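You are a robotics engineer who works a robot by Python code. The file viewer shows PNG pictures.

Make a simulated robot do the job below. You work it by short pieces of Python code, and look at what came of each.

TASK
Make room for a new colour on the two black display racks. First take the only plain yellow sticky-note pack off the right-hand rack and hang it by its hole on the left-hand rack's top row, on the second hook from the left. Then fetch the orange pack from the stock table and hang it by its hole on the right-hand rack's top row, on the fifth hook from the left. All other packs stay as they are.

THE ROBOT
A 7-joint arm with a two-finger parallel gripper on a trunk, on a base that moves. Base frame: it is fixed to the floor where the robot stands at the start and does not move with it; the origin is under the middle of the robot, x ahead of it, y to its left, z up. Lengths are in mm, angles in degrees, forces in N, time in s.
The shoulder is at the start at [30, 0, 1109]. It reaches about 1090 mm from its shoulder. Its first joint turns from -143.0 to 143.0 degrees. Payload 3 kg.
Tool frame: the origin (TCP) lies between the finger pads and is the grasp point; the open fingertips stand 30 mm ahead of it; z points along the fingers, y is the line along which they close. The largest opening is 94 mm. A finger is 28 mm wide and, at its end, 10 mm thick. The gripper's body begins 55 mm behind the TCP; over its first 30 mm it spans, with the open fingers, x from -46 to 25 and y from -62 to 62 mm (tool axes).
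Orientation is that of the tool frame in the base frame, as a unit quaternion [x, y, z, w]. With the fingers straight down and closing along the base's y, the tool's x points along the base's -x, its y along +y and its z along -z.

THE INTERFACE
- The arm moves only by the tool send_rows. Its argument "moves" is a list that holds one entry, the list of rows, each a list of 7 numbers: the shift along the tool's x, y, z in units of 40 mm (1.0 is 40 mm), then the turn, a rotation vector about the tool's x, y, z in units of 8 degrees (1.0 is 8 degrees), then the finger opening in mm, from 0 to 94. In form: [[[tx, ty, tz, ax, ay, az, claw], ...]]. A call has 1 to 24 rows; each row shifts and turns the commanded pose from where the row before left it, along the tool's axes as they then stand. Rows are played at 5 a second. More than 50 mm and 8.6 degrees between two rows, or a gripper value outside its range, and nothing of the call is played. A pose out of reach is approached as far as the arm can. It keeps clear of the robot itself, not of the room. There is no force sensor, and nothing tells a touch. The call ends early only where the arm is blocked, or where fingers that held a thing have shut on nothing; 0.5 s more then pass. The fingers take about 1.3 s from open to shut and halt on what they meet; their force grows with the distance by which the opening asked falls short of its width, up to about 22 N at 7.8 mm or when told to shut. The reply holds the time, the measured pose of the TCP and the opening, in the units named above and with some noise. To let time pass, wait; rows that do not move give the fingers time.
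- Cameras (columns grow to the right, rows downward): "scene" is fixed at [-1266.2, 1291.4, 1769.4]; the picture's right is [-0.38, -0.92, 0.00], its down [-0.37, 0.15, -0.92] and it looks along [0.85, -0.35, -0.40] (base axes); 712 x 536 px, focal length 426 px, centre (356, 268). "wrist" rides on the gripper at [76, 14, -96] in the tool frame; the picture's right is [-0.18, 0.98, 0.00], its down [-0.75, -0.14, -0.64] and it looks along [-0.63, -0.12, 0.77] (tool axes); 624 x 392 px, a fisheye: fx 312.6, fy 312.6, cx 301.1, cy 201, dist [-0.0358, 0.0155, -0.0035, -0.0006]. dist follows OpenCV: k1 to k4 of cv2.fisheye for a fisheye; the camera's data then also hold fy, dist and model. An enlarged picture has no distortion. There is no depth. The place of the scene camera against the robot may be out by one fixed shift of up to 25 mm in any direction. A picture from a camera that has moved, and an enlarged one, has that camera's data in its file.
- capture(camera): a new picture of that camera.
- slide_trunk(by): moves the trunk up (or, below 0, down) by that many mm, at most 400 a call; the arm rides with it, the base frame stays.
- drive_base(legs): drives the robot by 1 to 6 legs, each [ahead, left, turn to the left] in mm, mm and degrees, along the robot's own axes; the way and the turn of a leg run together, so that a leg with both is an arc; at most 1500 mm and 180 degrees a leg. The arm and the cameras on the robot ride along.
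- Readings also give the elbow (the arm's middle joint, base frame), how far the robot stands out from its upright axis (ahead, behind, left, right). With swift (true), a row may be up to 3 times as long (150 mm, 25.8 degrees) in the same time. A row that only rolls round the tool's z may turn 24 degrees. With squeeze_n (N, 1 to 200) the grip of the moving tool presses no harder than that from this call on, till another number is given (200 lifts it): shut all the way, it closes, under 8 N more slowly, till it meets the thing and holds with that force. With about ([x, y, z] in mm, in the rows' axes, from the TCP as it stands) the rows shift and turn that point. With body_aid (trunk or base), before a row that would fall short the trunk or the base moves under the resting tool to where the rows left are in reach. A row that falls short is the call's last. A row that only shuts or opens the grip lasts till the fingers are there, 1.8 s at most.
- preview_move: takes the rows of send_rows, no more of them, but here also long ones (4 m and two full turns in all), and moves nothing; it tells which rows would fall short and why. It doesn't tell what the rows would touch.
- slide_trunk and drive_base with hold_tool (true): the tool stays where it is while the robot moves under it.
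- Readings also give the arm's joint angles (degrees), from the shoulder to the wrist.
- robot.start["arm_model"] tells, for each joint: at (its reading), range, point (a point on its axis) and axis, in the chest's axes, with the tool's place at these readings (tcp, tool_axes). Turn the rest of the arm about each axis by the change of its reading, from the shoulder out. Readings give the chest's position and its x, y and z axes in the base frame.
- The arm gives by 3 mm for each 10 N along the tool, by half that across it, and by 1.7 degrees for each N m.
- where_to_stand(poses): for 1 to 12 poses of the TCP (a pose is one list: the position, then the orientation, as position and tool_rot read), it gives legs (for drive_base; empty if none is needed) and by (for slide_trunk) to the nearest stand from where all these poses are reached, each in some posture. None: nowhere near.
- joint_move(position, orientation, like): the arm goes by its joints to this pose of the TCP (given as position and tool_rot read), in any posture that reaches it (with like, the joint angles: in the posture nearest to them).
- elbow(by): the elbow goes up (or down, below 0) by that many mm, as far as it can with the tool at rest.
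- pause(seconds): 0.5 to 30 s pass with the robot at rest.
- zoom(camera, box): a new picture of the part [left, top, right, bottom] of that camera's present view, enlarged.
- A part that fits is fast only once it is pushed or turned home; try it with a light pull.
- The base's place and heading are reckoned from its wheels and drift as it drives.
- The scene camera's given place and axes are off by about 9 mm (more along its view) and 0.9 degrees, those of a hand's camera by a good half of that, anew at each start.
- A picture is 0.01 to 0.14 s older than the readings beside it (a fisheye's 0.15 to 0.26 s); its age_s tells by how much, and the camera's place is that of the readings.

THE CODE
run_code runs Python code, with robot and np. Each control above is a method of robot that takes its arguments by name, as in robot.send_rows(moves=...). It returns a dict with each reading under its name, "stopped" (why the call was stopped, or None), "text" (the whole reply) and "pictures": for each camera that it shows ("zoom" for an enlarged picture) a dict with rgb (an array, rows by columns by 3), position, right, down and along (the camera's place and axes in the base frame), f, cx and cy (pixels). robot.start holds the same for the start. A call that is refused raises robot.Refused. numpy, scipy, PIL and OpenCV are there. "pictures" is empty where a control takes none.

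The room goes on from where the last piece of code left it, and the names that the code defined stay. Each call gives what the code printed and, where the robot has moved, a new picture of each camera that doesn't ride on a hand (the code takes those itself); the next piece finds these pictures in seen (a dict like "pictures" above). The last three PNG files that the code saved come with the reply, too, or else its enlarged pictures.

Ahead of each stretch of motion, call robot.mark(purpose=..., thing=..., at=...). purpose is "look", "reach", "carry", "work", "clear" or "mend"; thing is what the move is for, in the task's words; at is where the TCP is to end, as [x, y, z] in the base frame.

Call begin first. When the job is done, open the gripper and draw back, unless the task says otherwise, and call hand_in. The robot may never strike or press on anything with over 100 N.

Request:
begin()

```text
The code runs in /workdir/runs/start0.
t: 0.0
position: [378.9, 110.9, 1473.7]
tool_rot: [0.0, 1.0, -0.001, 0.0]
gripper_width: 94.0
joint angles: [-4.5, 1.0, -6.2, 15.9, 13.3, 37.5, 10.4]
elbow: [157.2, 68.7, 1690.4]
trunk travel left (down, up): [-200.0, 190.0]
robot x, y, heading: [-2.4, -0.5, -0.0]
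stands out: [440.0, 298.0, 270.0, 271.0]
chest position: [1.4, 0.8, 1193.2]
chest axes: [[1.0, 0.0, -0.0013], [0.0, 1.0, -0.0012], [0.0013, 0.0012, 1.0]]
at 0 s; pictures: scene
```

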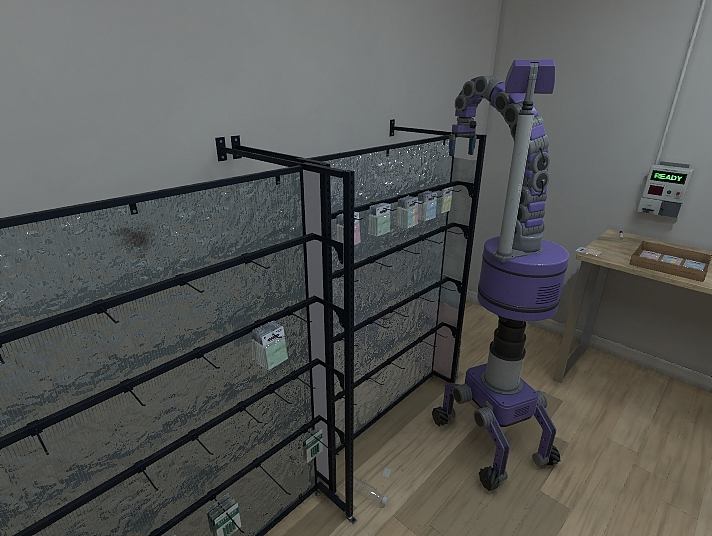

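```python
print(robot.start.keys())
print(robot.start['text'])
print(robot.start['arm_model'])
from PIL import Image
def save(p,name):
    Image.fromarray(p['rgb']).save(name)
def z(cam,box,name):
    r=robot.zoom(camera=cam,box=box)
    p=r['pictures']['zoom']; save(p,name); return p
z1=z('scene',[320,160,480,280],'z1.png')
z2=z('scene',[560,200,712,315],'z2.png')
r=robot.capture(camera='wrist'); w0=r['pictures']['wrist']; save(w0,'w0.png')
print({k:v for k,v in w0.items() if k!='rgb'})
print({k:v for k,v in z1.items() if k!='rgb'}, z1['rgb'].shape)
```

```text
dict_keys(['stopped', 'text', 't', 'position', 'tool_rot', 'gripper_width', 'joint angles', 'elbow', 'trunk travel left (down, up)', 'robot x, y, heading', 'stands out', 'chest position', 'chest axes', 'pictures', 'arm_model'])
t: 0.0
position: [378.9, 110.9, 1473.7]
tool_rot: [0.0, 1.0, -0.001, 0.0]
gripper_width: 94.0
joint angles: [-4.5, 1.0, -6.2, 15.9, 13.3, 37.5, 10.4]
elbow: [157.2, 68.7, 1690.4]
trunk travel left (down, up): [-200.0, 190.0]
robot x, y, heading: [-2.4, -0.5, -0.0]
stands out: [440.0, 298.0, 270.0, 271.0]
chest position: [1.4, 0.8, 1193.2]
chest axes: [[1.0, 0.0, -0.0013], [0.0, 1.0, -0.0012], [0.0013, 0.0012, 1.0]]
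{'at': [-4.52, 1.04, -6.16, 15.94, 13.33, 37.49, 10.37], 'range': [[-141.0, 141.0], [-24.0, 37.0], [-36.0, 36.0], [-17.0, 37.0], [-164.0, 164.0], [-39.0, 39.0], [-172.0, 172.0]], 'point': [[28.6, -1.3, -84.1], [32.0, -1.2, 137.2], [38.7, 6.5, 273.0], [151.7, 66.0, 499.1], [213.7, 77.3, 525.3], [374.7, 106.8, 477.1], [374.8, 106.9, 417.1]], 'axis': [[0.0013, 0.0012, -1.0], [-0.2363, 2.9907, 0.0032], [1.991, 0.1574, -0.1062], [-0.353, 3.8932, -0.8477], [0.9083, 0.166, 0.384], [-0.5406, 2.9509, 0.0031], [0.0017, 0.0013, -1.0]], 'slides': [False, False, False, False, False, False, False], 'tcp': [375.0, 107.1, 282.1], 'tool_axes': [[-1.0, -0.0002, -0.0017], [-0.0002, 1.0, 0.0013], [0.0017, 0.0013, -1.0]]}
{'position': array([ 301.1,  125.8, 1567.5]), 'right': array([1.835e-01, 9.830e-01, 3.000e-04]), 'down': array([ 0.7541, -0.141 ,  0.6413]), 'along': array([ 0.6305, -0.1174, -0.7673]), 'f': 312.6, 'cx': 301.1, 'cy': 201.0, 'fy': 312.6, 'dist': array([-0.0358,  0.0155, -0.0035, -0.0006]), 'model': 'fisheye', 'age_s': 0.23}
{'position': array([-1266.2,  1291.4,  1769.4]), 'right': array([-0.3841, -0.9233,  0.    ]), 'down': array([-0.3689,  0.1535, -0.9167]), 'along': array([ 0.8464, -0.3521, -0.3995]), 'f': 1894.8, 'cx': 160.2, 'cy': 481.6, 'age_s': 0.044} (536, 712, 3)
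at 0 s; pictures: z1.png, z2.png, w0.png
```

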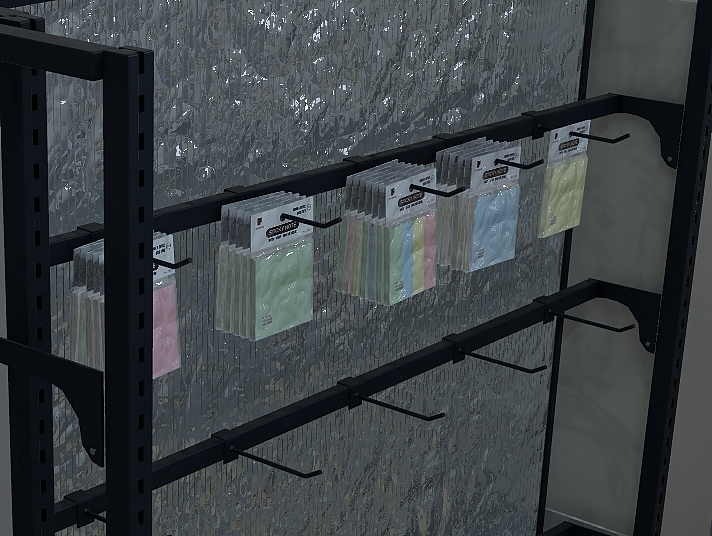

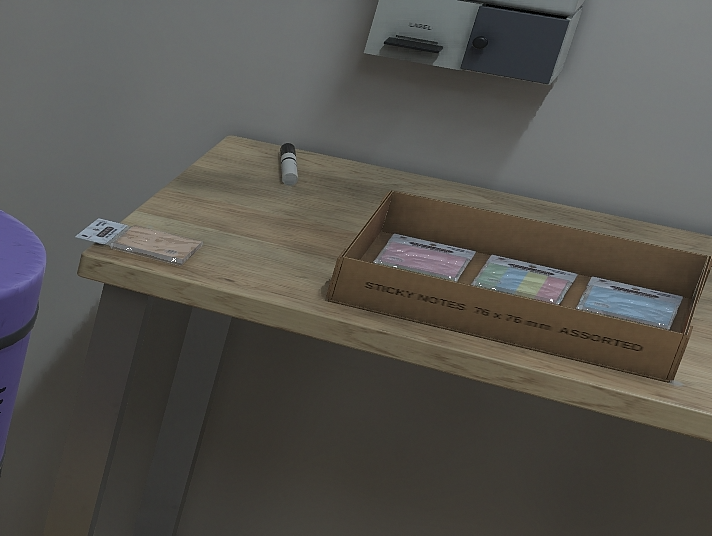

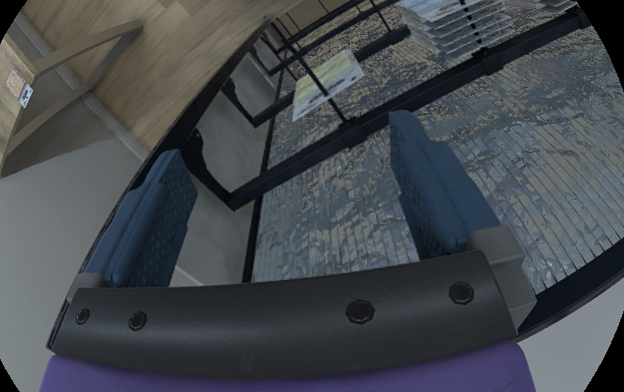

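```python
import cv2
from scipy.spatial.transform import Rotation as Rot
np.set_printoptions(precision=2,suppress=True)
def ray(p,u,v):
    if p.get('model')=='fisheye':
        K=np.array([[p['f'],0,p['cx']],[0,p['fy'],p['cy']],[0,0,1.]])
        xd=(u-p['cx'])/p['f']; yd=(v-p['cy'])/p['fy']; td=np.hypot(xd,yd); k=p['dist']; t=td
        for i in range(20):
            t=td/(1+k[0]*t**2+k[1]*t**4+k[2]*t**6+k[3]*t**8)
        d=(np.sin(t)*(xd*p['right']+yd*p['down'])/max(td,1e-9))+np.cos(t)*p['along']
    else:
        d=(u-p['cx'])/p['f']*p['right']+(v-p['cy'])/p.get('fy',p['f'])*p['down']+p['along']
    return np.array(p['position'],float),d/np.linalg.norm(d)
def proj(p,X):
    d=np.array(X,float)-p['position']; x,y,zz=d@p['right'],d@p['down'],d@p['along']
    if p.get('model')=='fisheye':
        r=np.hypot(x,y); t=np.arctan2(r,zz); k=p['dist']; td=t*(1+k[0]*t**2+k[1]*t**4+k[2]*t**6+k[3]*t**8)
        return np.array([p['cx']+p['f']*td*x/r,p['cy']+p['fy']*td*y/r])
    return np.array([p['cx']+p['f']*x/zz,p['cy']+p.get('fy',p['f'])*y/zz])
def atz(p,u,v,zz):
    o,d=ray(p,u,v); return o+d*(zz-o[2])/d[2]
def atplane(p,u,v,P,n):
    o,d=ray(p,u,v); return o+d*((np.array(P)-o)@n)/(d@n)
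def tri(obs):
    A=np.zeros((3,3));b=np.zeros(3);rs=[]
    for p,u,v in obs:
        o,d=ray(p,u,v); M=np.eye(3)-np.outer(d,d); A+=M;b+=M@o; rs.append((o,M))
    X=np.linalg.solve(A,b)
    return X,[round(float(np.linalg.norm(M@(X-o))),1) for o,M in rs]
s0=robot.start['pictures']['scene']
for n,uv in dict(footL=(351,519),footLback=(318,489),footR=(453,396),footRback=(434,374),tableleg=(558,380)).items():
    print(n,atz(s0,*uv,0))
z3=z('scene',[0,190,340,446],'z3.png')
z4=z('wrist',[250,10,420,150],'z4.png')
z5=z('wrist',[0,40,100,140],'z5.png')
print({k:v for k,v in z4.items() if k!='rgb'}, z4['rgb'].shape)
```

```text
footL [-73.67 819.3    0.  ]
footLback [127.04 907.25   0.  ]
footR [432.26 -61.83   0.  ]
footRback [662.46 -70.16   0.  ]
tableleg [ 300.26 -779.38    0.  ]
{'position': array([ 301.1,  125.8, 1567.5]), 'right': array([0.18, 0.98, 0.  ]), 'down': array([ 0.75, -0.14,  0.64]), 'along': array([ 0.63, -0.12, -0.77]), 'f': 936.7, 'cx': 180.2, 'cy': 745.6, 'age_s': 0.23} (624, 624, 3)
at 0 s; pictures: z3.png, z4.png, z5.png
```

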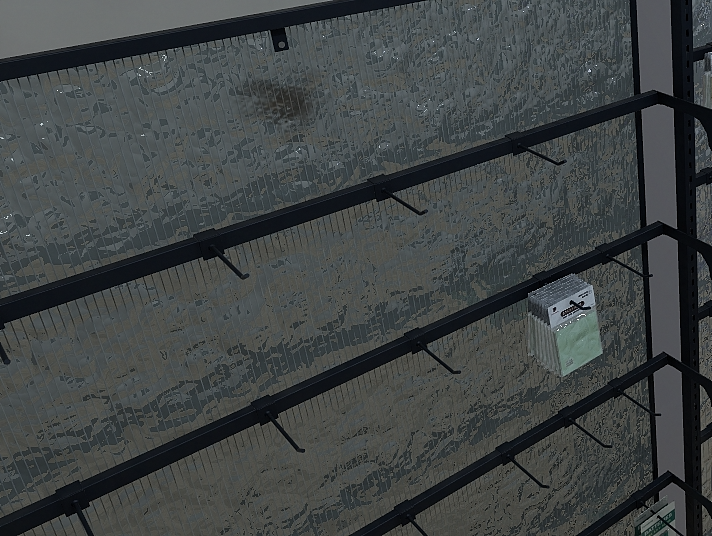

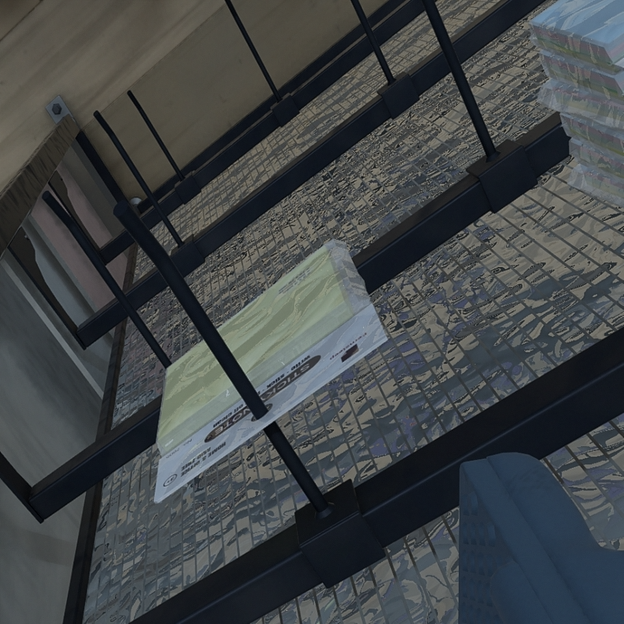

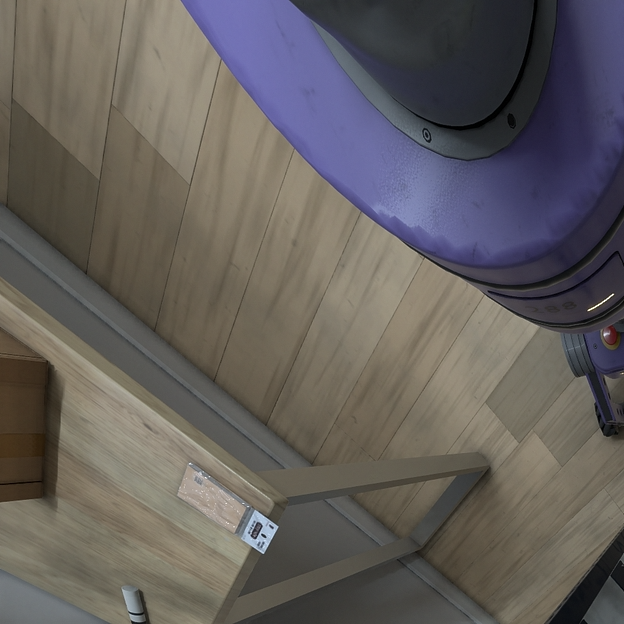

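```python
print('tip',tri([(z1,628,136),(z4,122,207)]))
print('hole',tri([(z1,572,134),(z4,262,412)]))
print('root',tri([(z1,541,127),(z4,325,512)]))
print('pack top R',tri([(z1,590,120),(z4,156,502)]))
print('pack top L',tri([(z1,551,130),(z4,387,341)]))
print('pack bot L',tri([(z1,539,238),(z4,331,241)]))
print('orange',tri([(z2,76,237),(z5,263,553)]),tri([(z2,99,219),(z5,263,553)]),tri([(z2,76,237),(z5,278,526)]))
print('orange',tri([(z2,184,264),(z5,189,462)]),tri([(z2,202,241),(z5,177,495)]))
za=z('scene',[425,175,470,220],'za.png')
zb=z('scene',[570,235,610,265],'zb.png')
zc=z('wrist',[100,0,620,300],'zc.png')
```

```text
tip (array([ 340.72,  101.77, 1314.12]), [2.9, 2.9])
hole (array([ 398.83,  129.19, 1306.47]), [2.0, 2.0])
root (array([ 432.27,  144.7 , 1307.95]), [0.8, 0.8])
pack top R (array([ 416.07,   95.67, 1314.74]), [1.9, 1.9])
pack top L (array([ 383.89,  164.16, 1316.55]), [0.3, 0.3])
pack bot L (array([ 385.69,  165.24, 1199.53]), [1.0, 1.0])
orange (array([ 331.07, -726.01,  900.55]), [7.9, 7.9]) (array([ 325.53, -734.97,  913.03]), [8.4, 8.4]) (array([ 292.05, -660.16,  913.14]), [8.4, 8.4])
orange (array([ 186.95, -712.92,  909.64]), [8.0, 8.0]) (array([ 220.72, -780.7 ,  915.11]), [8.3, 8.3])
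at 0 s; pictures: za.png, zb.png, zc.png
```

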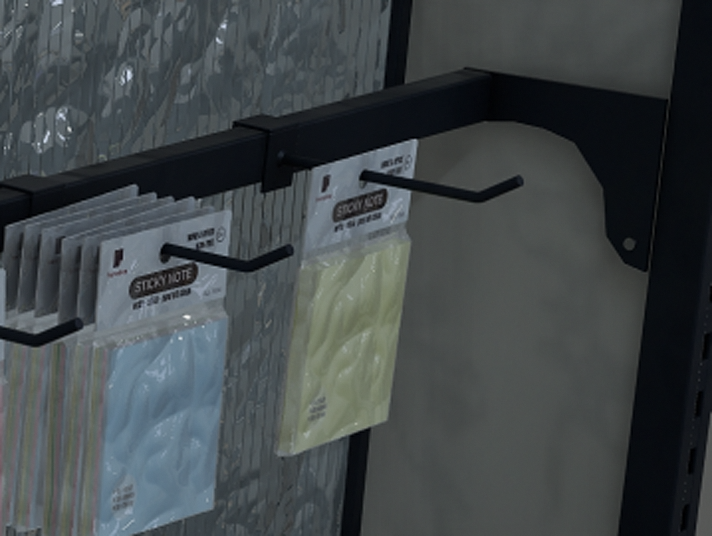

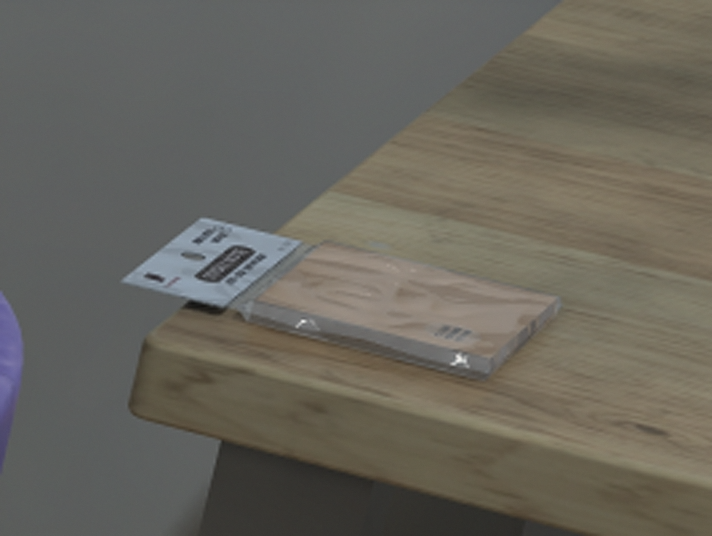

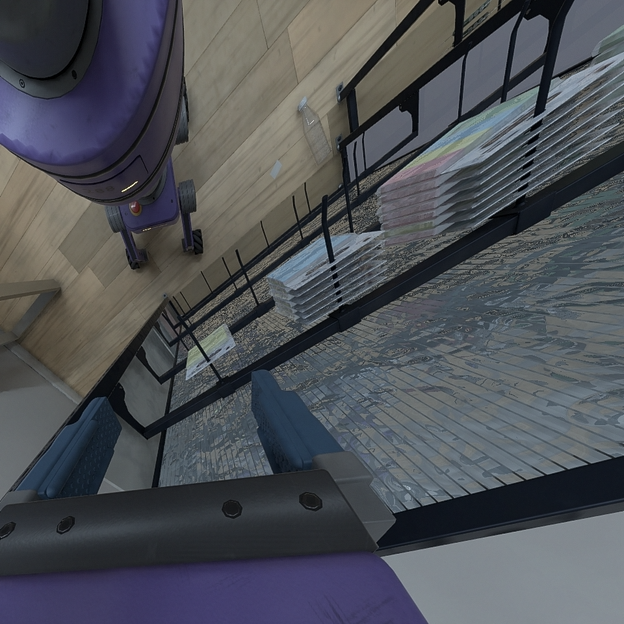

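```python
ang=np.radians(25.1)
N=np.array([np.cos(ang),np.sin(ang),0]); L=np.array([-np.sin(ang),np.cos(ang),0]); U=np.array([0,0,1.])
def rk(X): X=np.array(X,float); return np.array([X@N,X@L,X[2]])
def bs(n,l,zz): return n*N+l*L+zz*U
for nm,uv in dict(L5=(520,148),L4=(386,193),L3=(214,249),L2=(0,325),end=(657,98)).items():
    print(nm,rk(atplane(z3,*uv,453*N,N)),rk(atz(z3,*uv,1308)))
for nm,uv in dict(L5=(565,161),L4=(426,211),L3=(247,276),L2=(7,361)).items():
    print('tip',nm,rk(atplane(z3,*uv,352*N,N)),rk(atz(z3,*uv,1314)))
for nm,uv in dict(R5=(628,136),R4=(542,161),R3=(463,189),R2=(340,220),R1=(190,260)).items():
    print('tip',nm,rk(atplane(z1,*uv,352*N,N)),rk(atz(z1,*uv,1314)))
for n,uv in dict(footL=(351,519),footLback=(318,489),footR=(453,396),footRback=(434,374),tableleg=(558,380),bottle=(385,503),bottle2=(358,484),paper=(387,472)).items():
    print(n,rk(atz(s0,*uv,0)))
def quat(x,zv):
    x=np.array(x,float);zv=np.array(zv,float); y=np.cross(zv,x); return Rot.from_matrix(np.c_[x,y,zv]).as_quat()
qup=quat(U,N); qdn=quat(-U,N); qtab=quat(N,-U)
for q in (qup,qdn):
    r=robot.where_to_stand(poses=[list(bs(395,-51.5,1257))+list(q),list(bs(250,-51.5,1257))+list(q)])
    print(r['text'])
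r=robot.where_to_stand(poses=[list(bs(395,-51.5,1257))+list(qup),list(bs(250,-51.5,1257))+list(qup),list(bs(-69,-762,940))+list(qtab)]);print(r['text'])
zd=z('scene',[420,50,590,180],'zd.png')
ze=z('scene',[290,340,570,536],'ze.png')
zf=z('scene',[440,110,500,165],'zf.png')
```

```text
L5 [ 453.   1039.65 1270.26] [ 373.47 1090.08 1308.  ]
L4 [ 453.  1246.2 1270.3] [ 373.54 1280.98 1308.  ]
L3 [ 453.   1453.59 1272.44] [ 377.73 1471.7  1308.  ]
L2 [ 453.   1652.11 1267.91] [ 368.91 1656.47 1308.  ]
end [ 453.    769.33 1277.14] [ 387.05  828.09 1308.  ]
tip L5 [ 352.   1034.53 1277.37] [ 281.22 1084.56 1314.  ]
tip L4 [ 352.   1245.33 1277.86] [ 282.1  1279.24 1314.  ]
tip L3 [ 352.   1454.5  1277.66] [ 281.73 1473.13 1314.  ]
tip L2 [ 352.   1662.04 1279.52] [ 285.08 1665.18 1314.  ]
tip R5 [ 352.    -59.   1312.67] [ 349.22  -53.84 1314.  ]
tip R4 [ 352.    107.96 1316.97] [ 358.24   97.48 1314.  ]
tip R3 [ 352.    244.46 1315.62] [ 355.39  239.25 1314.  ]
tip R2 [ 352.    432.62 1325.08] [ 375.71  400.85 1314.  ]
tip R1 [ 352.    627.22 1333.07] [ 393.55  580.05 1314.  ]
footL [280.83 773.18   0.  ]
footLback [499.9  767.69   0.  ]
footR [ 365.21 -239.35    0.  ]
footRback [ 570.14 -344.55    0.  ]
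tableleg [ -58.7  -833.15    0.  ]
bottle [218.65 610.93   0.  ]
bottle2 [377.87 619.47   0.  ]
paper [317.69 471.68   0.  ]
legs: [[-75.0, 300.0, 0.0]]
by: 0.0
legs: [[-75.0, 300.0, 0.0]]
by: 0.0
legs: [[-150.0, -375.0, 0.0]]
by: 0.0
at 0 s; pictures: scene, zd.png, ze.png, zf.png
```

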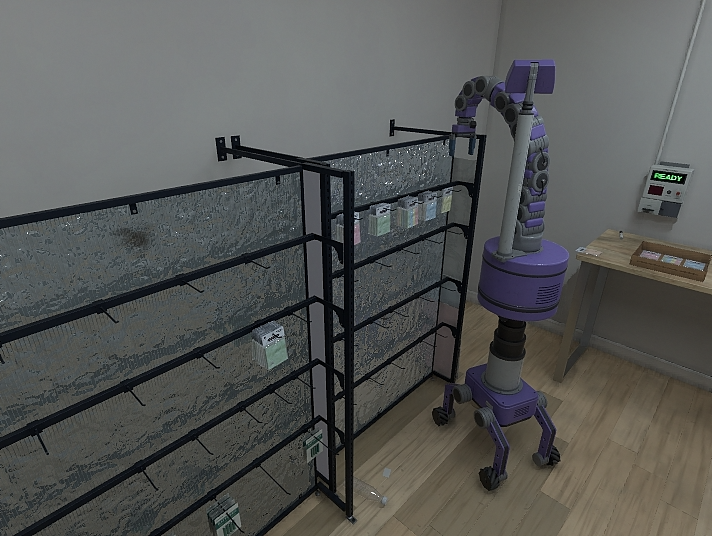

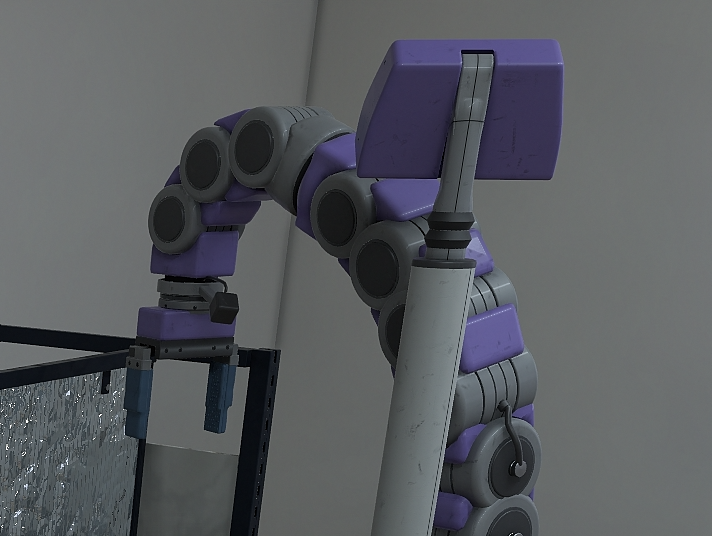

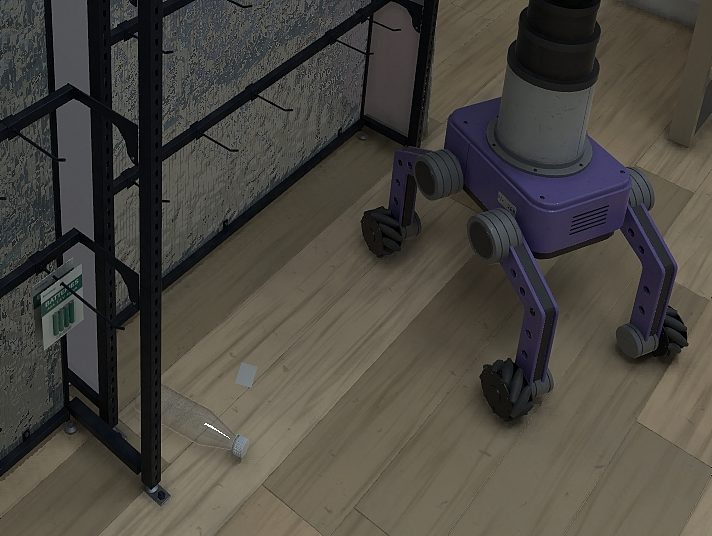

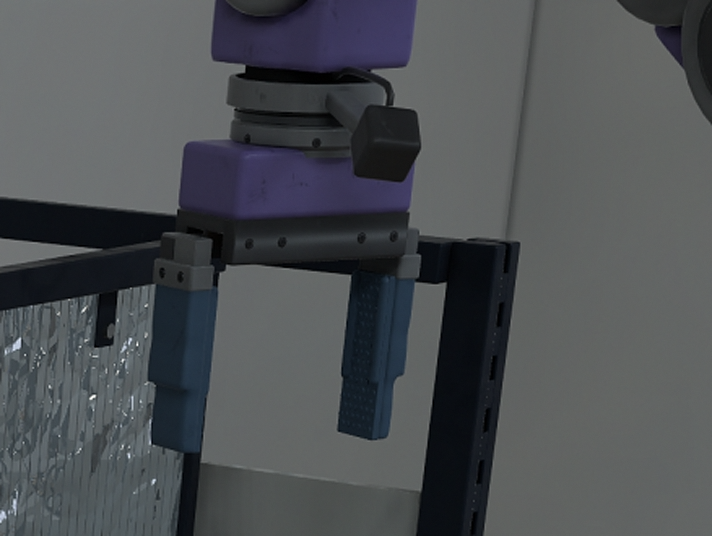

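```python
am=robot.start['arm_model']
Q0=np.array(am['at']); AX=np.array(am['axis']); PT=np.array(am['point']); RG=np.array(am['range'])
def fk(q):
    R=np.eye(3);t=np.zeros(3);pts=[]
    for i in range(7):
        pts.append(R@PT[i]+t)
        Ri=Rot.from_rotvec(AX[i]*np.radians(q[i]-Q0[i])).as_matrix()
        t=t+R@(PT[i]-Ri@PT[i]); R=R@Ri
    return R@np.array(am['tcp'])+t, R@np.array(am['tool_axes']).T, np.array(pts)
print(fk(np.zeros(7)))
from scipy.optimize import least_squares
def ik(p,R,q0,w=0.02):
    mid=RG.mean(1);hw=(RG[:,1]-RG[:,0])/2
    def f(q):
        pp,RR,_=fk(q)
        return np.r_[pp-p,200*Rot.from_matrix(RR@R.T).as_rotvec(),w*(q-q0)*np.linalg.norm(AX,axis=1),3*((q-mid)/hw)**4]
    s=least_squares(f,np.clip(q0,RG[:,0]+.1,RG[:,1]-.1),bounds=(RG[:,0],RG[:,1]),max_nfev=60)
    return s.x,np.linalg.norm(s.fun[:6])
Rup=Rot.from_quat(qup).as_matrix(); Rdn=Rot.from_quat(qdn).as_matrix(); Rtab=Rot.from_quat(qtab).as_matrix()
def longrow(p0,R0,p1,R1,g):
    return list(R0.T@(p1-p0)/40)+list(np.degrees(Rot.from_matrix(R0.T@R1).as_rotvec())/8)+[g]
P=np.array(robot.start['position']); R=Rot.from_quat(robot.start['tool_rot']).as_matrix()
for bn,bl in [(-350,-50),(-300,-250),(-300,200)]:
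    off=bs(bn,bl,0)
    for nm,RR in (('up',Rup),('dn',Rdn)):
        r=robot.preview_move(moves=[[longrow(P,R,bs(250,-51,1257)-off,RR,94),[0,0,145/40,0,0,0,94]]])
        print(bn,bl,nm,r['text'])
print(r)
```

```text
(array([243.62,   4.82, 906.78]), array([[ 1., -0., -0.],
       [ 0.,  1., -0.],
       [ 0.,  0.,  1.]]), array([[ 28.6 ,  -1.3 , -84.1 ],
       [ 32.02,  -1.49, 137.2 ],
       [ 31.91,   5.64, 273.2 ],
       [136.79,   5.35, 510.75],
       [136.7 ,   5.24, 579.  ],
       [243.87,   5.03, 711.78],
       [243.78,   4.97, 771.78]]))
-350 -50 up would fall short: row 1, 2 (row 1: joint 4 at its end (1 is at the shoulder); short by 74.0 mm and 39.0 degrees; another posture of the arm reaches the last pose; with body_aid the robot looks for a place from which the rows are in reach)
-350 -50 dn would fall short: row 1, 2 (row 1: joint 4 at its end (1 is at the shoulder); short by 84.0 mm and 26.0 degrees; another posture of the arm reaches the last pose; with body_aid the robot looks for a place from which the rows are in reach)
-300 -250 up would fall short: row 1, 2 (row 1: joint 4 at its end (1 is at the shoulder); short by 143.0 mm and 63.0 degrees; another posture of the arm reaches the last pose; with body_aid the robot looks for a place from which the rows are in reach)
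-300 -250 dn would fall short: row 1 (row 1: the arm would meet the robot's body; short by 167.0 mm and 42.0 degrees; another posture of the arm reaches the last pose; with body_aid the robot looks for a place from which the rows are in reach)
-300 200 up every row is in reach
-300 200 dn every row is in reach
{'stopped': None, 'text': 'every row is in reach', 'every row is in reach': '', 'pictures': {}}
at 0 s; pictures: scene
```

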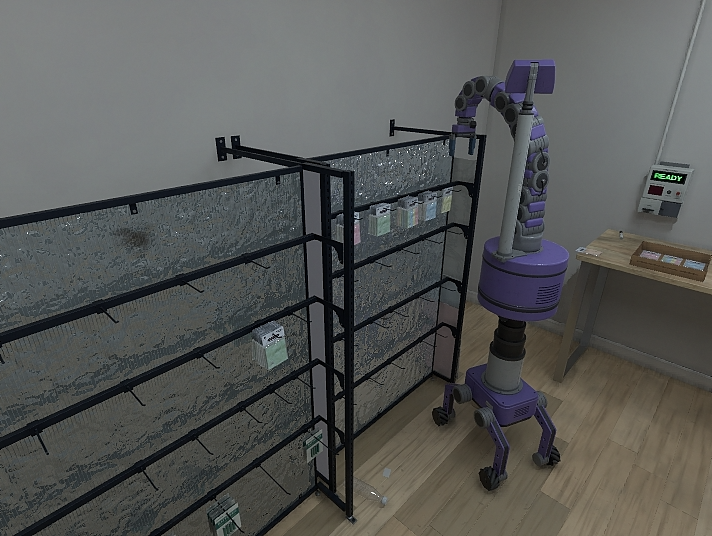

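```python
CH=[(0,0,(0,0,-1)),(85.3,1,(0,1,0)),(68,1,(0,1,0)),(68,1,(0,1,0)),(68,2,(1,0,0)),(68,2,(1,0,0))]+[(68,3,(0,1,0))]*4+[(68,4,(0,0,1)),(61,5,(0,1,0)),(68,5,(0,1,0)),(68,5,(0,1,0)),(60,6,(0,0,1))]
def rm(a,t):
    c,s=np.cos(t),np.sin(t)
    if a[0]: return np.array([[1,0,0],[0,c,-s],[0,s,c]])
    if a[1]: return np.array([[c,0,s],[0,1,0],[-s,0,c]])
    s*=a[2]; return np.array([[c,-s,0],[s,c,0],[0,0,1]])
def fk(q):
    R=np.eye(3);t=np.array([28.6,-1.3,-84.1]);pts=[]
    for d,j,a in CH:
        t=t+R[:,2]*d; pts.append(t); R=R@rm(a,np.radians(q[j]))
    return t+R[:,2]*135,R,np.array(pts)
print(fk(Q0)[:2])
def marg(q): return float(np.min(np.minimum(q-RG[:,0],RG[:,1]-q)*np.linalg.norm(AX,axis=1)))
import time
for dz in (0,-150):
  for bn in (-300,-400,-500):
    for bl in (-350,-200,100,250):
        ch=bs(bn,bl,1193+dz); q=Q0.copy(); sg=1 if bl>0 else -1
        q=np.array([-25+sg*25,10,0,20,sg*110,15,sg*80.])
        out=[]
        for n in (220,400):
            q,e=ik(bs(n,-51,1257)-ch,Rup,q); out.append((np.round(q).astype(int).tolist(),round(e,1),round(marg(q))))
        print(dz,bn,bl,out)
```

```text
(array([374.78, 107.24, 280.63]), array([[-1., -0.,  0.],
       [-0.,  1.,  0.],
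       [-0.,  0., -1.]]))
0 -300 -350 [([-76, 11, -17, 33, -106, 21, -1], np.float64(0.1), 16), ([-48, 16, -18, 24, -116, 18, -15], np.float64(0.0), 35)]
0 -300 -200 [([-69, 10, -17, 37, -115, 21, 13], np.float64(33.4), 0), ([-36, 13, -23, 29, -136, 18, 15], np.float64(0.0), 26)]
0 -300 100 [([16, 9, 17, 37, 116, 21, -13], np.float64(44.5), 0), ([-16, 12, 23, 30, 140, 19, -19], np.float64(0.1), 24)]
0 -300 250 [([26, 11, 16, 34, 110, 21, -3], np.float64(0.1), 11), ([-4, 15, 19, 25, 120, 18, 10], np.float64(0.0), 34)]
0 -400 -350 [([-60, 13, -17, 28, -115, 19, -7], np.float64(0.0), 35), ([-39, 20, -15, 16, -118, 16, -33], np.float64(0.0), 41)]
0 -400 -200 [([-51, 11, -18, 34, -136, 22, 18], np.float64(0.1), 10), ([-22, 17, -22, 21, -136, 15, -3], np.float64(0.0), 28)]
0 -400 100 [([-2, 10, 18, 35, 139, 23, -22], np.float64(0.1), 7), ([-30, 16, 23, 22, 140, 15, -2], np.float64(0.0), 24)]
0 -400 250 [([9, 13, 17, 30, 118, 20, 2], np.float64(0.0), 30), ([-14, 19, 17, 17, 121, 15, 27], np.float64(0.0), 38)]
0 -500 -350 [([-46, 16, -18, 22, -118, 17, -18], np.float64(0.0), 37), ([-46, 28, -5, 5, -113, 11, -62], np.float64(0.1), 28)]
0 -500 -200 [([-35, 13, -20, 28, -139, 18, 10], np.float64(0.1), 25), ([-18, 23, -17, 11, -131, 11, -31], np.float64(0.0), 33)]
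0 -500 100 [([-18, 13, 21, 28, 142, 19, -14], np.float64(0.1), 22), ([-37, 23, 19, 12, 134, 11, 28], np.float64(0.0), 30)]
0 -500 250 [([-6, 16, 18, 23, 121, 17, 13], np.float64(0.0), 36), ([-10, 26, 7, 7, 118, 11, 55], np.float64(0.0), 32)]
-150 -300 -350 [([-74, 5, -13, 31, -105, 17, -26], np.float64(0.0), 24), ([-49, 11, -14, 22, -110, 13, -35], np.float64(0.0), 44)]
-150 -300 -200 [([-63, 0, -10, 37, -134, 18, -7], np.float64(2.4), 0), ([-37, 8, -16, 27, -143, 13, 1], np.float64(0.1), 21)]
-150 -300 100 [([9, 0, 9, 37, 137, 17, 7], np.float64(10.8), 0), ([-16, 7, 15, 28, 149, 13, -5], np.float64(0.1), 15)]
-150 -300 250 [([23, 4, 12, 32, 110, 17, 23], np.float64(0.1), 19), ([-3, 11, 15, 23, 115, 13, 29], np.float64(0.0), 43)]
-150 -400 -350 [([-61, 8, -12, 27, -113, 16, -29], np.float64(0.0), 42), ([-46, 17, -9, 15, -109, 12, -54], np.float64(0.0), 54)]
-150 -400 -200 [([-50, 4, -6, 32, -145, 17, -10], np.float64(0.1), 19), ([-24, 12, -17, 19, -134, 9, -13], np.float64(0.0), 30)]
-150 -400 100 [([-3, 4, 5, 33, 150, 18, 8], np.float64(0.1), 14), ([-29, 12, 18, 20, 141, 9, 6], np.float64(0.1), 23)]
-150 -400 250 [([9, 7, 11, 28, 118, 16, 24], np.float64(0.0), 37), ([-8, 16, 10, 16, 112, 11, 48], np.float64(0.0), 52)]
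-150 -500 -350 [([-49, 12, -12, 21, -112, 13, -38], np.float64(0.0), 48), ([-50, 28, -1, -2, -64, 10, -119], np.float64(1.5), 28)]
-150 -500 -200 [([-39, 9, -9, 26, -146, 14, -9], np.float64(0.1), 18), ([-32, 20, -6, 11, -120, 7, -52], np.float64(0.0), 44)]
-150 -500 100 [([-13, 8, 8, 27, 151, 14, 6], np.float64(0.1), 13), ([-24, 19, 8, 11, 124, 6, 46], np.float64(0.0), 40)]
-150 -500 250 [([-4, 12, 13, 22, 116, 13, 32], np.float64(0.0), 46), ([-3, 25, 2, 3, 81, 9, 99], np.float64(0.1), 37)]
at 0 s; pictures: none, as the robot has not moved
```

```python
print('leg',rk(atz(z5,488,460,0)),rk(atz(z5,420,548,0)))
print('edge',rk(atz(z5,287,502,890)),rk(atz(z5,0,277,890)),rk(atz(z5,225,620,890)))
print('rack feet',rk(atz(z4,57,108,0)),rk(atz(zc,340,88,0)),rk(atz(zc,302,100,20)))
zg=z('wrist',[400,0,600,120],'zg.png')
zh=z('wrist',[30,0,200,60],'zh.png')
for p in (zg,zh):
    print([rk(atz(p,u,v,0)).round() for u,v in ((0,0),(312,0),(623,0),(623,312),(0,312),(312,312))])
print([rk(atz(s0,u,v,0)).round() for u,v in ((400,535),(711,535),(711,420))])
```

```text
leg [ -75.27 -738.06    0.  ] [  -71.97 -1280.28     0.  ]
edge [ -22.73 -675.03  890.  ] [-324.97 -664.05  890.  ] [  -26.26 -1071.1    890.  ]
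rack feet [ 352.51 -242.91    0.  ] [231.55 819.41   0.  ] [169.07 673.58  20.  ]
[array([-152.,  579.,    0.]), array([ 247., 1135.,    0.]), array([ 644., 1688.,   -0.]), array([1359., 1925.,    0.]), array([254., 385.,   0.]), array([ 807., 1156.,    0.])]
[array([-905., -950.,    0.]), array([-571., -485.,    0.]), array([-238.,  -21.,    0.]), array([  56., -358.,    0.]), array([ -816., -1572.,     0.]), array([-379., -964.,   -0.])]
[array([ 77., 686.,   0.]), array([-904., -207.,    0.]), array([ -831., -1054.,     0.])]
at 0 s; pictures: zg.png, zh.png
```

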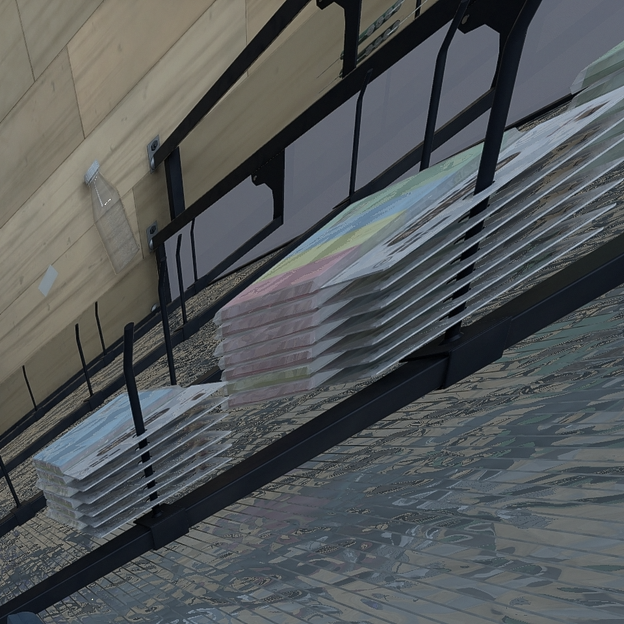

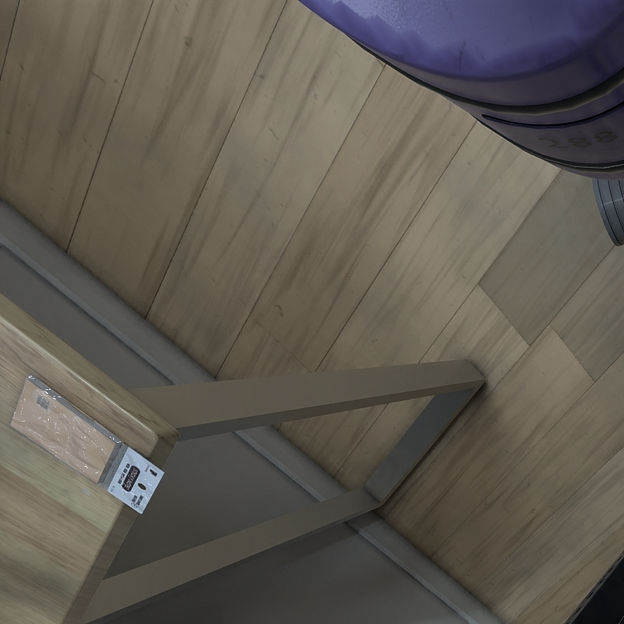

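```python
Rz=lambda a: Rot.from_euler('z',a,degrees=True).as_matrix()
Rb=Rz(25.1)
for dz in (0,-150):
  for bn,bl in ((-430,-260),(-470,-260)):
    ch=bs(bn,bl,1193+dz); q=np.array([-25,10,-15,28,-125,18,-10.])
    for n in (180,280,400):
        q,e=ik(Rb.T@(bs(n,-51,1257)-ch),Rb.T@Rup,q); print(dz,bn,n,q.round(),round(e,1),round(marg(q)))
        if n==180: qa=q.copy()
    q=np.array([55,25,0,20,0,10,-130.])
    for h in (1100,930):
        q,e=ik(Rb.T@(bs(-70,-730,h)-ch),Rb.T@Rtab,q); print('  tab',h,q.round(),round(e,1),round(marg(q)))
    print([rk(ch+Rb@fk(Q0+(qa-Q0)*s)[0]).round().tolist() for s in np.linspace(0,1,7)])
```

```text
0 -430 180 [ -31.   11.  -22.   33. -125.   20.   16.] 0.1 14
0 -430 280 [ -13.   14.  -22.   27. -129.   17.    5.] 0.0 27
0 -430 400 [   2.   19.  -21.   17. -127.   14.  -19.] 0.0 30
  tab 1100 [  34.   11.   23.   26.  -81.   14. -172.] 83.8 0
  tab 930 [  41.   19.   14.   25.  -75.    6. -172.] 58.7 0
[[-55.0, -153.0, 1474.0], [-23.0, -243.0, 1416.0], [15.0, -309.0, 1417.0], [75.0, -312.0, 1446.0], [145.0, -244.0, 1448.0], [190.0, -137.0, 1384.0], [180.0, -51.0, 1257.0]]
0 -470 180 [ -24.   12.  -22.   31. -127.   19.   13.] 0.0 24
0 -470 280 [  -8.   15.  -22.   24. -129.   16.   -1.] 0.0 27
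0 -470 400 [   4.   22.  -19.   13. -125.   13.  -31.] 0.0 34
  tab 1100 [  29.   11.   23.   25.  -78.   13. -172.] 87.8 0
  tab 930 [  37.   20.   13.   24.  -71.    6. -172.] 65.3 0
[[-95.0, -153.0, 1474.0], [-54.0, -249.0, 1422.0], [-10.0, -318.0, 1428.0], [56.0, -321.0, 1459.0], [132.0, -253.0, 1460.0], [184.0, -144.0, 1393.0], [180.0, -51.0, 1257.0]]
-150 -430 180 [ -27.    5.  -18.   31. -130.   13.   -1.] 0.1 23
-150 -430 280 [ -11.    9.  -20.   25. -129.   11.   -6.] 0.0 32
-150 -430 400 [  -1.   15.  -16.   16. -116.    9.  -37.] 0.0 39
  tab 1100 [  20.    4.   30.   24.  -85.   22. -172.] 112.9 0
  tab 930 [  35.   11.   22.   26.  -81.   12. -172.] 80.3 0
[[-55.0, -153.0, 1324.0], [-14.0, -247.0, 1297.0], [29.0, -312.0, 1326.0], [85.0, -312.0, 1378.0], [144.0, -243.0, 1403.0], [182.0, -137.0, 1363.0], [180.0, -51.0, 1257.0]]
-150 -470 180 [ -21.    6.  -18.   29. -131.   13.   -2.] 0.1 32
-150 -470 280 [  -6.   10.  -20.   22. -125.   10.  -13.] 0.0 32
-150 -470 400 [  -4.   18.  -12.   12. -111.    8.  -52.] 0.0 48
  tab 1100 [  16.    5.   29.   22.  -82.   22. -172.] 115.2 0
  tab 930 [  30.   12.   22.   25.  -78.   12. -172.] 84.6 0
[[-95.0, -153.0, 1324.0], [-45.0, -252.0, 1300.0], [4.0, -319.0, 1333.0], [65.0, -319.0, 1387.0], [130.0, -248.0, 1411.0], [176.0, -141.0, 1369.0], [180.0, -51.0, 1257.0]]
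at 0 s; pictures: none, as the robot has not moved
```

```python
for dz in (0,-150):
  for bn,bl in ((-470,-260),(-470,-200)):
    ch=bs(bn,bl,1193+dz); q=np.array([-25,10,-15,28,-125,18,-10.])
    qa,e=ik(Rb.T@(bs(200,-51,1257)-ch),Rb.T@Rup,q)
    q=np.array([55,25,0,20,0,10,130.])
    for h in (1100,1030,930):
        q,e=ik(Rb.T@(bs(-70,-730,h)-ch),Rb.T@Rtab,q); print(dz,bl,'  tab',h,q.round(),round(e,1),round(marg(q)))
        if h==1030: qb=q.copy()
    print([rk(ch+Rb@fk(qb+(qa-qb)*s)[0]).round().tolist() for s in np.linspace(0,1,7)])
    # cartesian
    q=qb.copy()
    for s in np.linspace(0,1,11):
        RR=Rtab@Rot.from_rotvec(Rot.from_matrix(Rtab.T@Rup).as_rotvec()*s).as_matrix()
        q,e=ik(Rb.T@(bs(-70,-730,1030)*(1-s)+s*bs(200,-51,1257)-ch),Rb.T@RR,q); print('   ',q.round(),round(e,1),round(marg(q)))
```

```text
0 -260   tab 1100 [ 54.  17.  -2.  16.   3.  21. 128.] 0.0 44
0 -260   tab 1030 [ 56.  19.  -4.  17.   6.  18. 127.] 0.0 45
0 -260   tab 930 [ 57.  23.  -5.  17.   5.  15. 128.] 0.0 43
[[-70.0, -730.0, 1030.0], [-50.0, -674.0, 1041.0], [-0.0, -635.0, 1086.0], [86.0, -568.0, 1150.0], [177.0, -441.0, 1211.0], [226.0, -255.0, 1251.0], [200.0, -51.0, 1257.0]]
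    [ 58.  19.  -6.  17.   8.  18. 127.] 0.0 45
    [ 54.  15.  -6.  22.  24.  14. 118.] 0.0 54
    [ 46.  12.  -3.  26.  37.  10. 107.] 0.0 43
    [36. 10.  4. 30. 45.  5. 96.] 0.0 29
    [27.  8. 16. 32. 40. -2. 91.] 0.1 18
    [ 20.   7.  23.  35.  21.  -7. 105.] 0.1 9
    [ 12.   7.  23.  36.   8. -13. 123.] 0.1 2
    [  1.   7.  22.  37.   4. -18. 133.] 0.1 1
    [-12.   8.  23.  36.   4. -22. 137.] 0.1 4
    [-25.  10.  24.  34.   4. -26. 138.] 0.1 12
    [-38.  11.  25.  31.   4. -27. 141.] 0.0 23
0 -200   tab 1100 [ 54.  20.   1.  12.  -1.  25. 125.] 0.0 43
0 -200   tab 1030 [ 53.  22.   2.  12.  -2.  22. 125.] 0.0 46
0 -200   tab 930 [ 49.  25.   4.  12.  -2.  19. 124.] 0.0 35
[[-70.0, -730.0, 1030.0], [-42.0, -661.0, 1044.0], [11.0, -615.0, 1098.0], [100.0, -541.0, 1171.0], [189.0, -407.0, 1236.0], [230.0, -227.0, 1268.0], [200.0, -51.0, 1257.0]]
    [ 51.  22.   3.  12.  -3.  22. 125.] 0.0 46
    [ 50.  18.   2.  18.   7.  16. 122.] 0.0 50
    [ 47.  14.   2.  23.  20.  11. 115.] 0.0 56
    [ 40.  12.   6.  27.  30.   7. 104.] 0.0 40
    [32.  9. 14. 30. 33.  2. 96.] 0.0 27
    [ 25.   8.  23.  33.  21.  -4. 100.] 0.1 16
    [ 19.   7.  25.  35.   3. -10. 119.] 0.1 7
    [ 11.   7.  24.  36.  -4. -15. 131.] 0.1 2
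    [ -1.   8.  23.  36.  -5. -20. 136.] 0.1 2
    [-14.   9.  24.  35.  -4. -24. 138.] 0.1 7
    [-27.  11.  25.  33.  -4. -27. 140.] 0.0 18
-150 -260   tab 1100 [ 53.  15.  -1.  12.   1.  29. 128.] 0.0 29
-150 -260   tab 1030 [ 55.  15.  -2.  15.   3.  25. 128.] 0.0 41
-150 -260   tab 930 [ 57.  17.  -5.  17.   7.  20. 127.] 0.0 45
[[-70.0, -730.0, 1030.0], [-39.0, -705.0, 1053.0], [31.0, -669.0, 1114.0], [128.0, -581.0, 1190.0], [211.0, -428.0, 1249.0], [240.0, -235.0, 1274.0], [200.0, -51.0, 1257.0]]
    [ 56.  15.  -3.  15.   5.  25. 128.] 0.0 41
    [ 55.  11.  -6.  19.  18.  21. 125.] 0.0 47
    [ 52.   8.  -8.  23.  33.  18. 119.] 0.0 53
    [ 45.   5.  -8.  26.  48.  15. 112.] 0.0 43
    [ 36.   3.  -8.  29.  61.  12. 105.] 0.0 32
    [24.  1. -5. 31. 76.  8. 95.] 0.0 23
    [ 14.   1. -11.  32. 113.   8.  75.] 0.1 18
    [  5.   1. -21.  33. 139.  11.  75.] 0.1 17
    [ -3.   2. -29.  32. 160.  10.  75.] 0.2 4
    [ -2.   2. -36.  28. 164.   7.  87.] 12.5 0
    [  3.   3. -36.  23. 164.   1.  87.] 33.8 0
-150 -200   tab 1100 [ 54.  19.   1.   6.  -1.  33. 125.] 0.1 17
-150 -200   tab 1030 [ 53.  19.   1.   9.  -2.  29. 125.] 0.0 31
-150 -200   tab 930 [ 52.  20.   3.  12.  -3.  24. 125.] 0.0 46
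[[-70.0, -730.0, 1030.0], [-42.0, -699.0, 1060.0], [25.0, -662.0, 1136.0], [125.0, -572.0, 1226.0], [213.0, -413.0, 1289.0], [243.0, -219.0, 1300.0], [200.0, -51.0, 1257.0]]
    [ 52.  19.   2.   9.  -2.  29. 125.] 0.0 31
    [ 52.  14.   1.  15.   7.  23. 126.] 0.0 46
    [ 51.  11.  -2.  20.  20.  19. 122.] 0.0 50
    [ 47.   7.  -3.  24.  34.  16. 116.] 0.0 53
    [ 40.   5.  -2.  27.  47.  12. 108.] 0.0 40
    [30.  3.  1. 30. 59.  8. 99.] 0.0 29
    [ 21.   2.  -2.  32. 102.   6.  67.] 0.1 22
    [ 14.   1. -15.  33. 135.  11.  62.] 0.1 17
    [  4.   1. -25.  33. 158.  12.  66.] 0.2 6
    [  3.   2. -36.  30. 164.  10.  85.] 12.2 0
    [  6.   2. -36.  25. 164.   5.  87.] 34.0 0
at 0 s; pictures: none, as the robot has not moved
```

```python
for dz in (0,):
  for bn,bl in ((-450,-260),(-480,-260)):
    ch=bs(bn,bl,1193+dz); q=np.array([-38,11,25,31,4,-27,141.])
    for n,h in ((220,1257),(280,1257),(340,1257),(400,1257)):
        q,e=ik(Rb.T@(bs(n,-51,h)-ch),Rb.T@Rup,q); print(dz,bn,n,q.round(),round(e,1),round(marg(q)))
        if n==220: qa=q.copy()
    print([rk(ch+Rb@fk(Q0+(qa-Q0)*s)[0]).round().tolist() for s in np.linspace(0,1,7)])
    print([rk(ch+Rb@x).round().tolist() for x in fk(q)[2]])
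```

```text
0 -450 220 [-38.  11.  25.  31.   4. -27. 141.] 0.0 23
0 -450 280 [-42.  13.  24.  26.   5. -23. 144.] 0.0 24
0 -450 340 [-45.  16.  23.  21.   7. -19. 148.] 0.0 24
0 -450 400 [-44.  20.  20.  16.  12. -14. 153.] 0.1 19
[[-75.0, -153.0, 1474.0], [39.0, -119.0, 1437.0], [133.0, -83.0, 1402.0], [202.0, -54.0, 1366.0], [240.0, -39.0, 1328.0], [246.0, -38.0, 1290.0], [220.0, -51.0, 1257.0]]
[[-421.0, -261.0, 1109.0], [-421.0, -261.0, 1194.0], [-404.0, -245.0, 1258.0], [-373.0, -215.0, 1310.0], [-330.0, -174.0, 1343.0], [-274.0, -151.0, 1375.0], [-211.0, -150.0, 1401.0], [-144.0, -143.0, 1410.0], [-78.0, -130.0, 1401.0], [-17.0, -113.0, 1376.0], [33.0, -92.0, 1336.0], [79.0, -73.0, 1300.0], [139.0, -59.0, 1272.0], [205.0, -51.0, 1257.0], [265.0, -51.0, 1257.0]]
0 -480 220 [-40.  12.  25.  28.   4. -25. 142.] 0.0 23
0 -480 280 [-43.  15.  24.  24.   6. -21. 145.] 0.0 25
0 -480 340 [-45.  18.  22.  18.   9. -16. 150.] 0.0 22
0 -480 400 [-40.  22.  16.  13.  18. -12. 153.] 0.1 19
[[-105.0, -153.0, 1474.0], [10.0, -115.0, 1441.0], [107.0, -76.0, 1410.0], [180.0, -47.0, 1377.0], [225.0, -32.0, 1338.0], [239.0, -34.0, 1297.0], [220.0, -51.0, 1257.0]]
[[-451.0, -261.0, 1109.0], [-451.0, -261.0, 1194.0], [-432.0, -245.0, 1257.0], [-395.0, -214.0, 1305.0], [-347.0, -174.0, 1332.0], [-288.0, -150.0, 1358.0], [-225.0, -143.0, 1380.0], [-158.0, -132.0, 1388.0], [-92.0, -119.0, 1382.0], [-29.0, -103.0, 1360.0], [26.0, -85.0, 1325.0], [76.0, -69.0, 1294.0], [138.0, -57.0, 1269.0], [205.0, -51.0, 1257.0], [265.0, -51.0, 1257.0]]
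at 0 s; pictures: none, as the robot has not moved
```

```python
last=robot.start
def upd(r):
    global last,P,R,Q
    last=r; P=np.array(r['position'],float); R=Rot.from_quat(r['tool_rot']).as_matrix(); Q=np.array(r['joint angles'],float)
    print('stopped',r['stopped'],'| rk',rk(P),'| w',r['gripper_width'],'| q',Q,'| base',r['robot x, y, heading'],'| chest',r['chest position'],'t',r['t'])
    return r
d=bs(-450,-270,0)-np.array([-2.4,-0.5,0]); h=np.radians(25.1/2)
v=Rz(-25.1/2)@d/(np.sin(h)/h); print(v)
tgt=bs(225,-51,1285)
robot.mark(purpose='reach',thing='plain yellow sticky-note pack',at=tgt.tolist())
upd(robot.drive_base(legs=[[float(v[0]),float(v[1]),25.1]]))
def iks(p,RR,q0):
    C=np.array(last['chest axes']).T
    return ik(C.T@(p-np.array(last['chest position'])),C.T@RR,np.array(q0,float))
q,e=iks(tgt,Rup,[-38,11,25,31,4,-27,141.]); print(q,e)
if last['stopped'] is None and e<1:
    upd(robot.joint_move(position=tgt.tolist(),orientation=qup.tolist(),like=q.tolist()))
def cap(name):
    p=robot.capture(camera='wrist')['pictures']['wrist']; save(p,name); return p
w1=cap('w1.png')
```

```text
[-381.17 -364.27    0.  ]
stopped None | rk [ -75.6  -167.99 1473.6 ] | w 94.0 | q [-4.5  1.1 -6.2 15.9 13.3 37.5 10.4] | base [-295.6, -442.2, 24.4] | chest [-296.9, -439.7, 1192.7] t 3.3
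[-42.11  10.72  24.15  29.32   8.23 -25.83 138.6 ] 0.025250403860822557
stopped None | rk [ 225.07  -50.88 1285.5 ] | w 94.0 | q [-42.2  10.3  26.   29.6   5.8 -26.1 136.1] | base [-295.4, -442.5, 24.4] | chest [-297.1, -439.1, 1192.8] t 9.2
at 9 s; pictures: scene, w1.png
```

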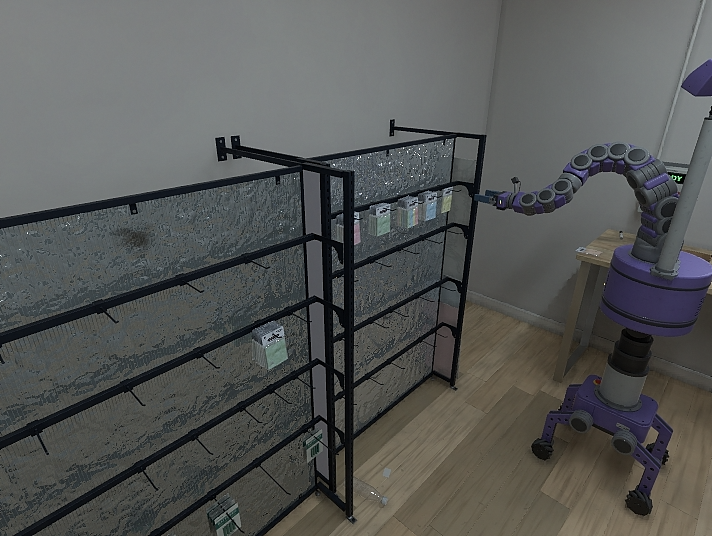

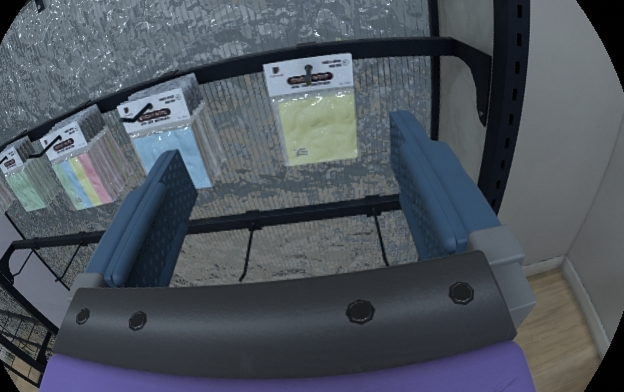

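```python
def zw(box,name):
    p=z('wrist',box,name); p['P']=P.copy(); p['R']=R.copy(); return p
def big(p,name,s=2,box=None,gain=1.0,grid=True):
    im=p['rgb']; x0,y0=0,0
    if box: x0,y0,x1,y1=box; im=im[y0:y1,x0:x1]
    im=(255*(im/255.)**(1/gain)).astype(np.uint8)
    im=cv2.resize(im,None,fx=s,fy=s,interpolation=cv2.INTER_CUBIC)
    Image.fromarray(im).save(name)
a1=zw([250,42,374,172],'a1.png')
a2=zw([288,55,330,97],'a2.png')
a3=zw([130,60,450,260],'a3.png')
for p in (a1,a2,a3): print({k:v for k,v in p.items() if k not in('rgb','R')})
print(last['tool_rot'], R.T@(a1['position']-P), R.T@a1['along'], R.T@a1['right'])
np.set_printoptions(precision=4); print(a1['along'],a1['right'],a1['down']); np.set_printoptions(precision=2)
```

```text
{'position': array([ 143.9,   -3.8, 1361.1]), 'right': array([ 0.42, -0.89, -0.18]), 'down': array([-0.64, -0.15, -0.75]), 'along': array([ 0.64,  0.43, -0.63]), 'f': 1290.8, 'cx': 259.4, 'cy': 743.8, 'age_s': 0.209, 'P': array([ 225.4,   49.4, 1285.5])}
{'position': array([ 143.9,   -3.8, 1361.1]), 'right': array([ 0.42, -0.89, -0.18]), 'down': array([-0.64, -0.15, -0.75]), 'along': array([ 0.64,  0.43, -0.63]), 'f': 2327.8, 'cx': 247.3, 'cy': 1309.7, 'age_s': 0.209, 'P': array([ 225.4,   49.4, 1285.5])}
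{'position': array([ 143.9,   -3.8, 1361.1]), 'right': array([ 0.42, -0.89, -0.18]), 'down': array([-0.64, -0.15, -0.75]), 'along': array([ 0.64,  0.43, -0.63]), 'f': 500.8, 'cx': 338.8, 'cy': 397.4, 'age_s': 0.209, 'P': array([ 225.4,   49.4, 1285.5])}
[0.69, 0.157, 0.689, -0.155] [ 75.37  13.12 -96.61] [-0.63 -0.12  0.77] [-0.19  0.98 -0.  ]
[ 0.6414  0.4337 -0.6328] [ 0.4206 -0.8887 -0.1828] [-0.6416 -0.1489 -0.7525]
at 9 s; pictures: a1.png, a2.png, a3.png
```

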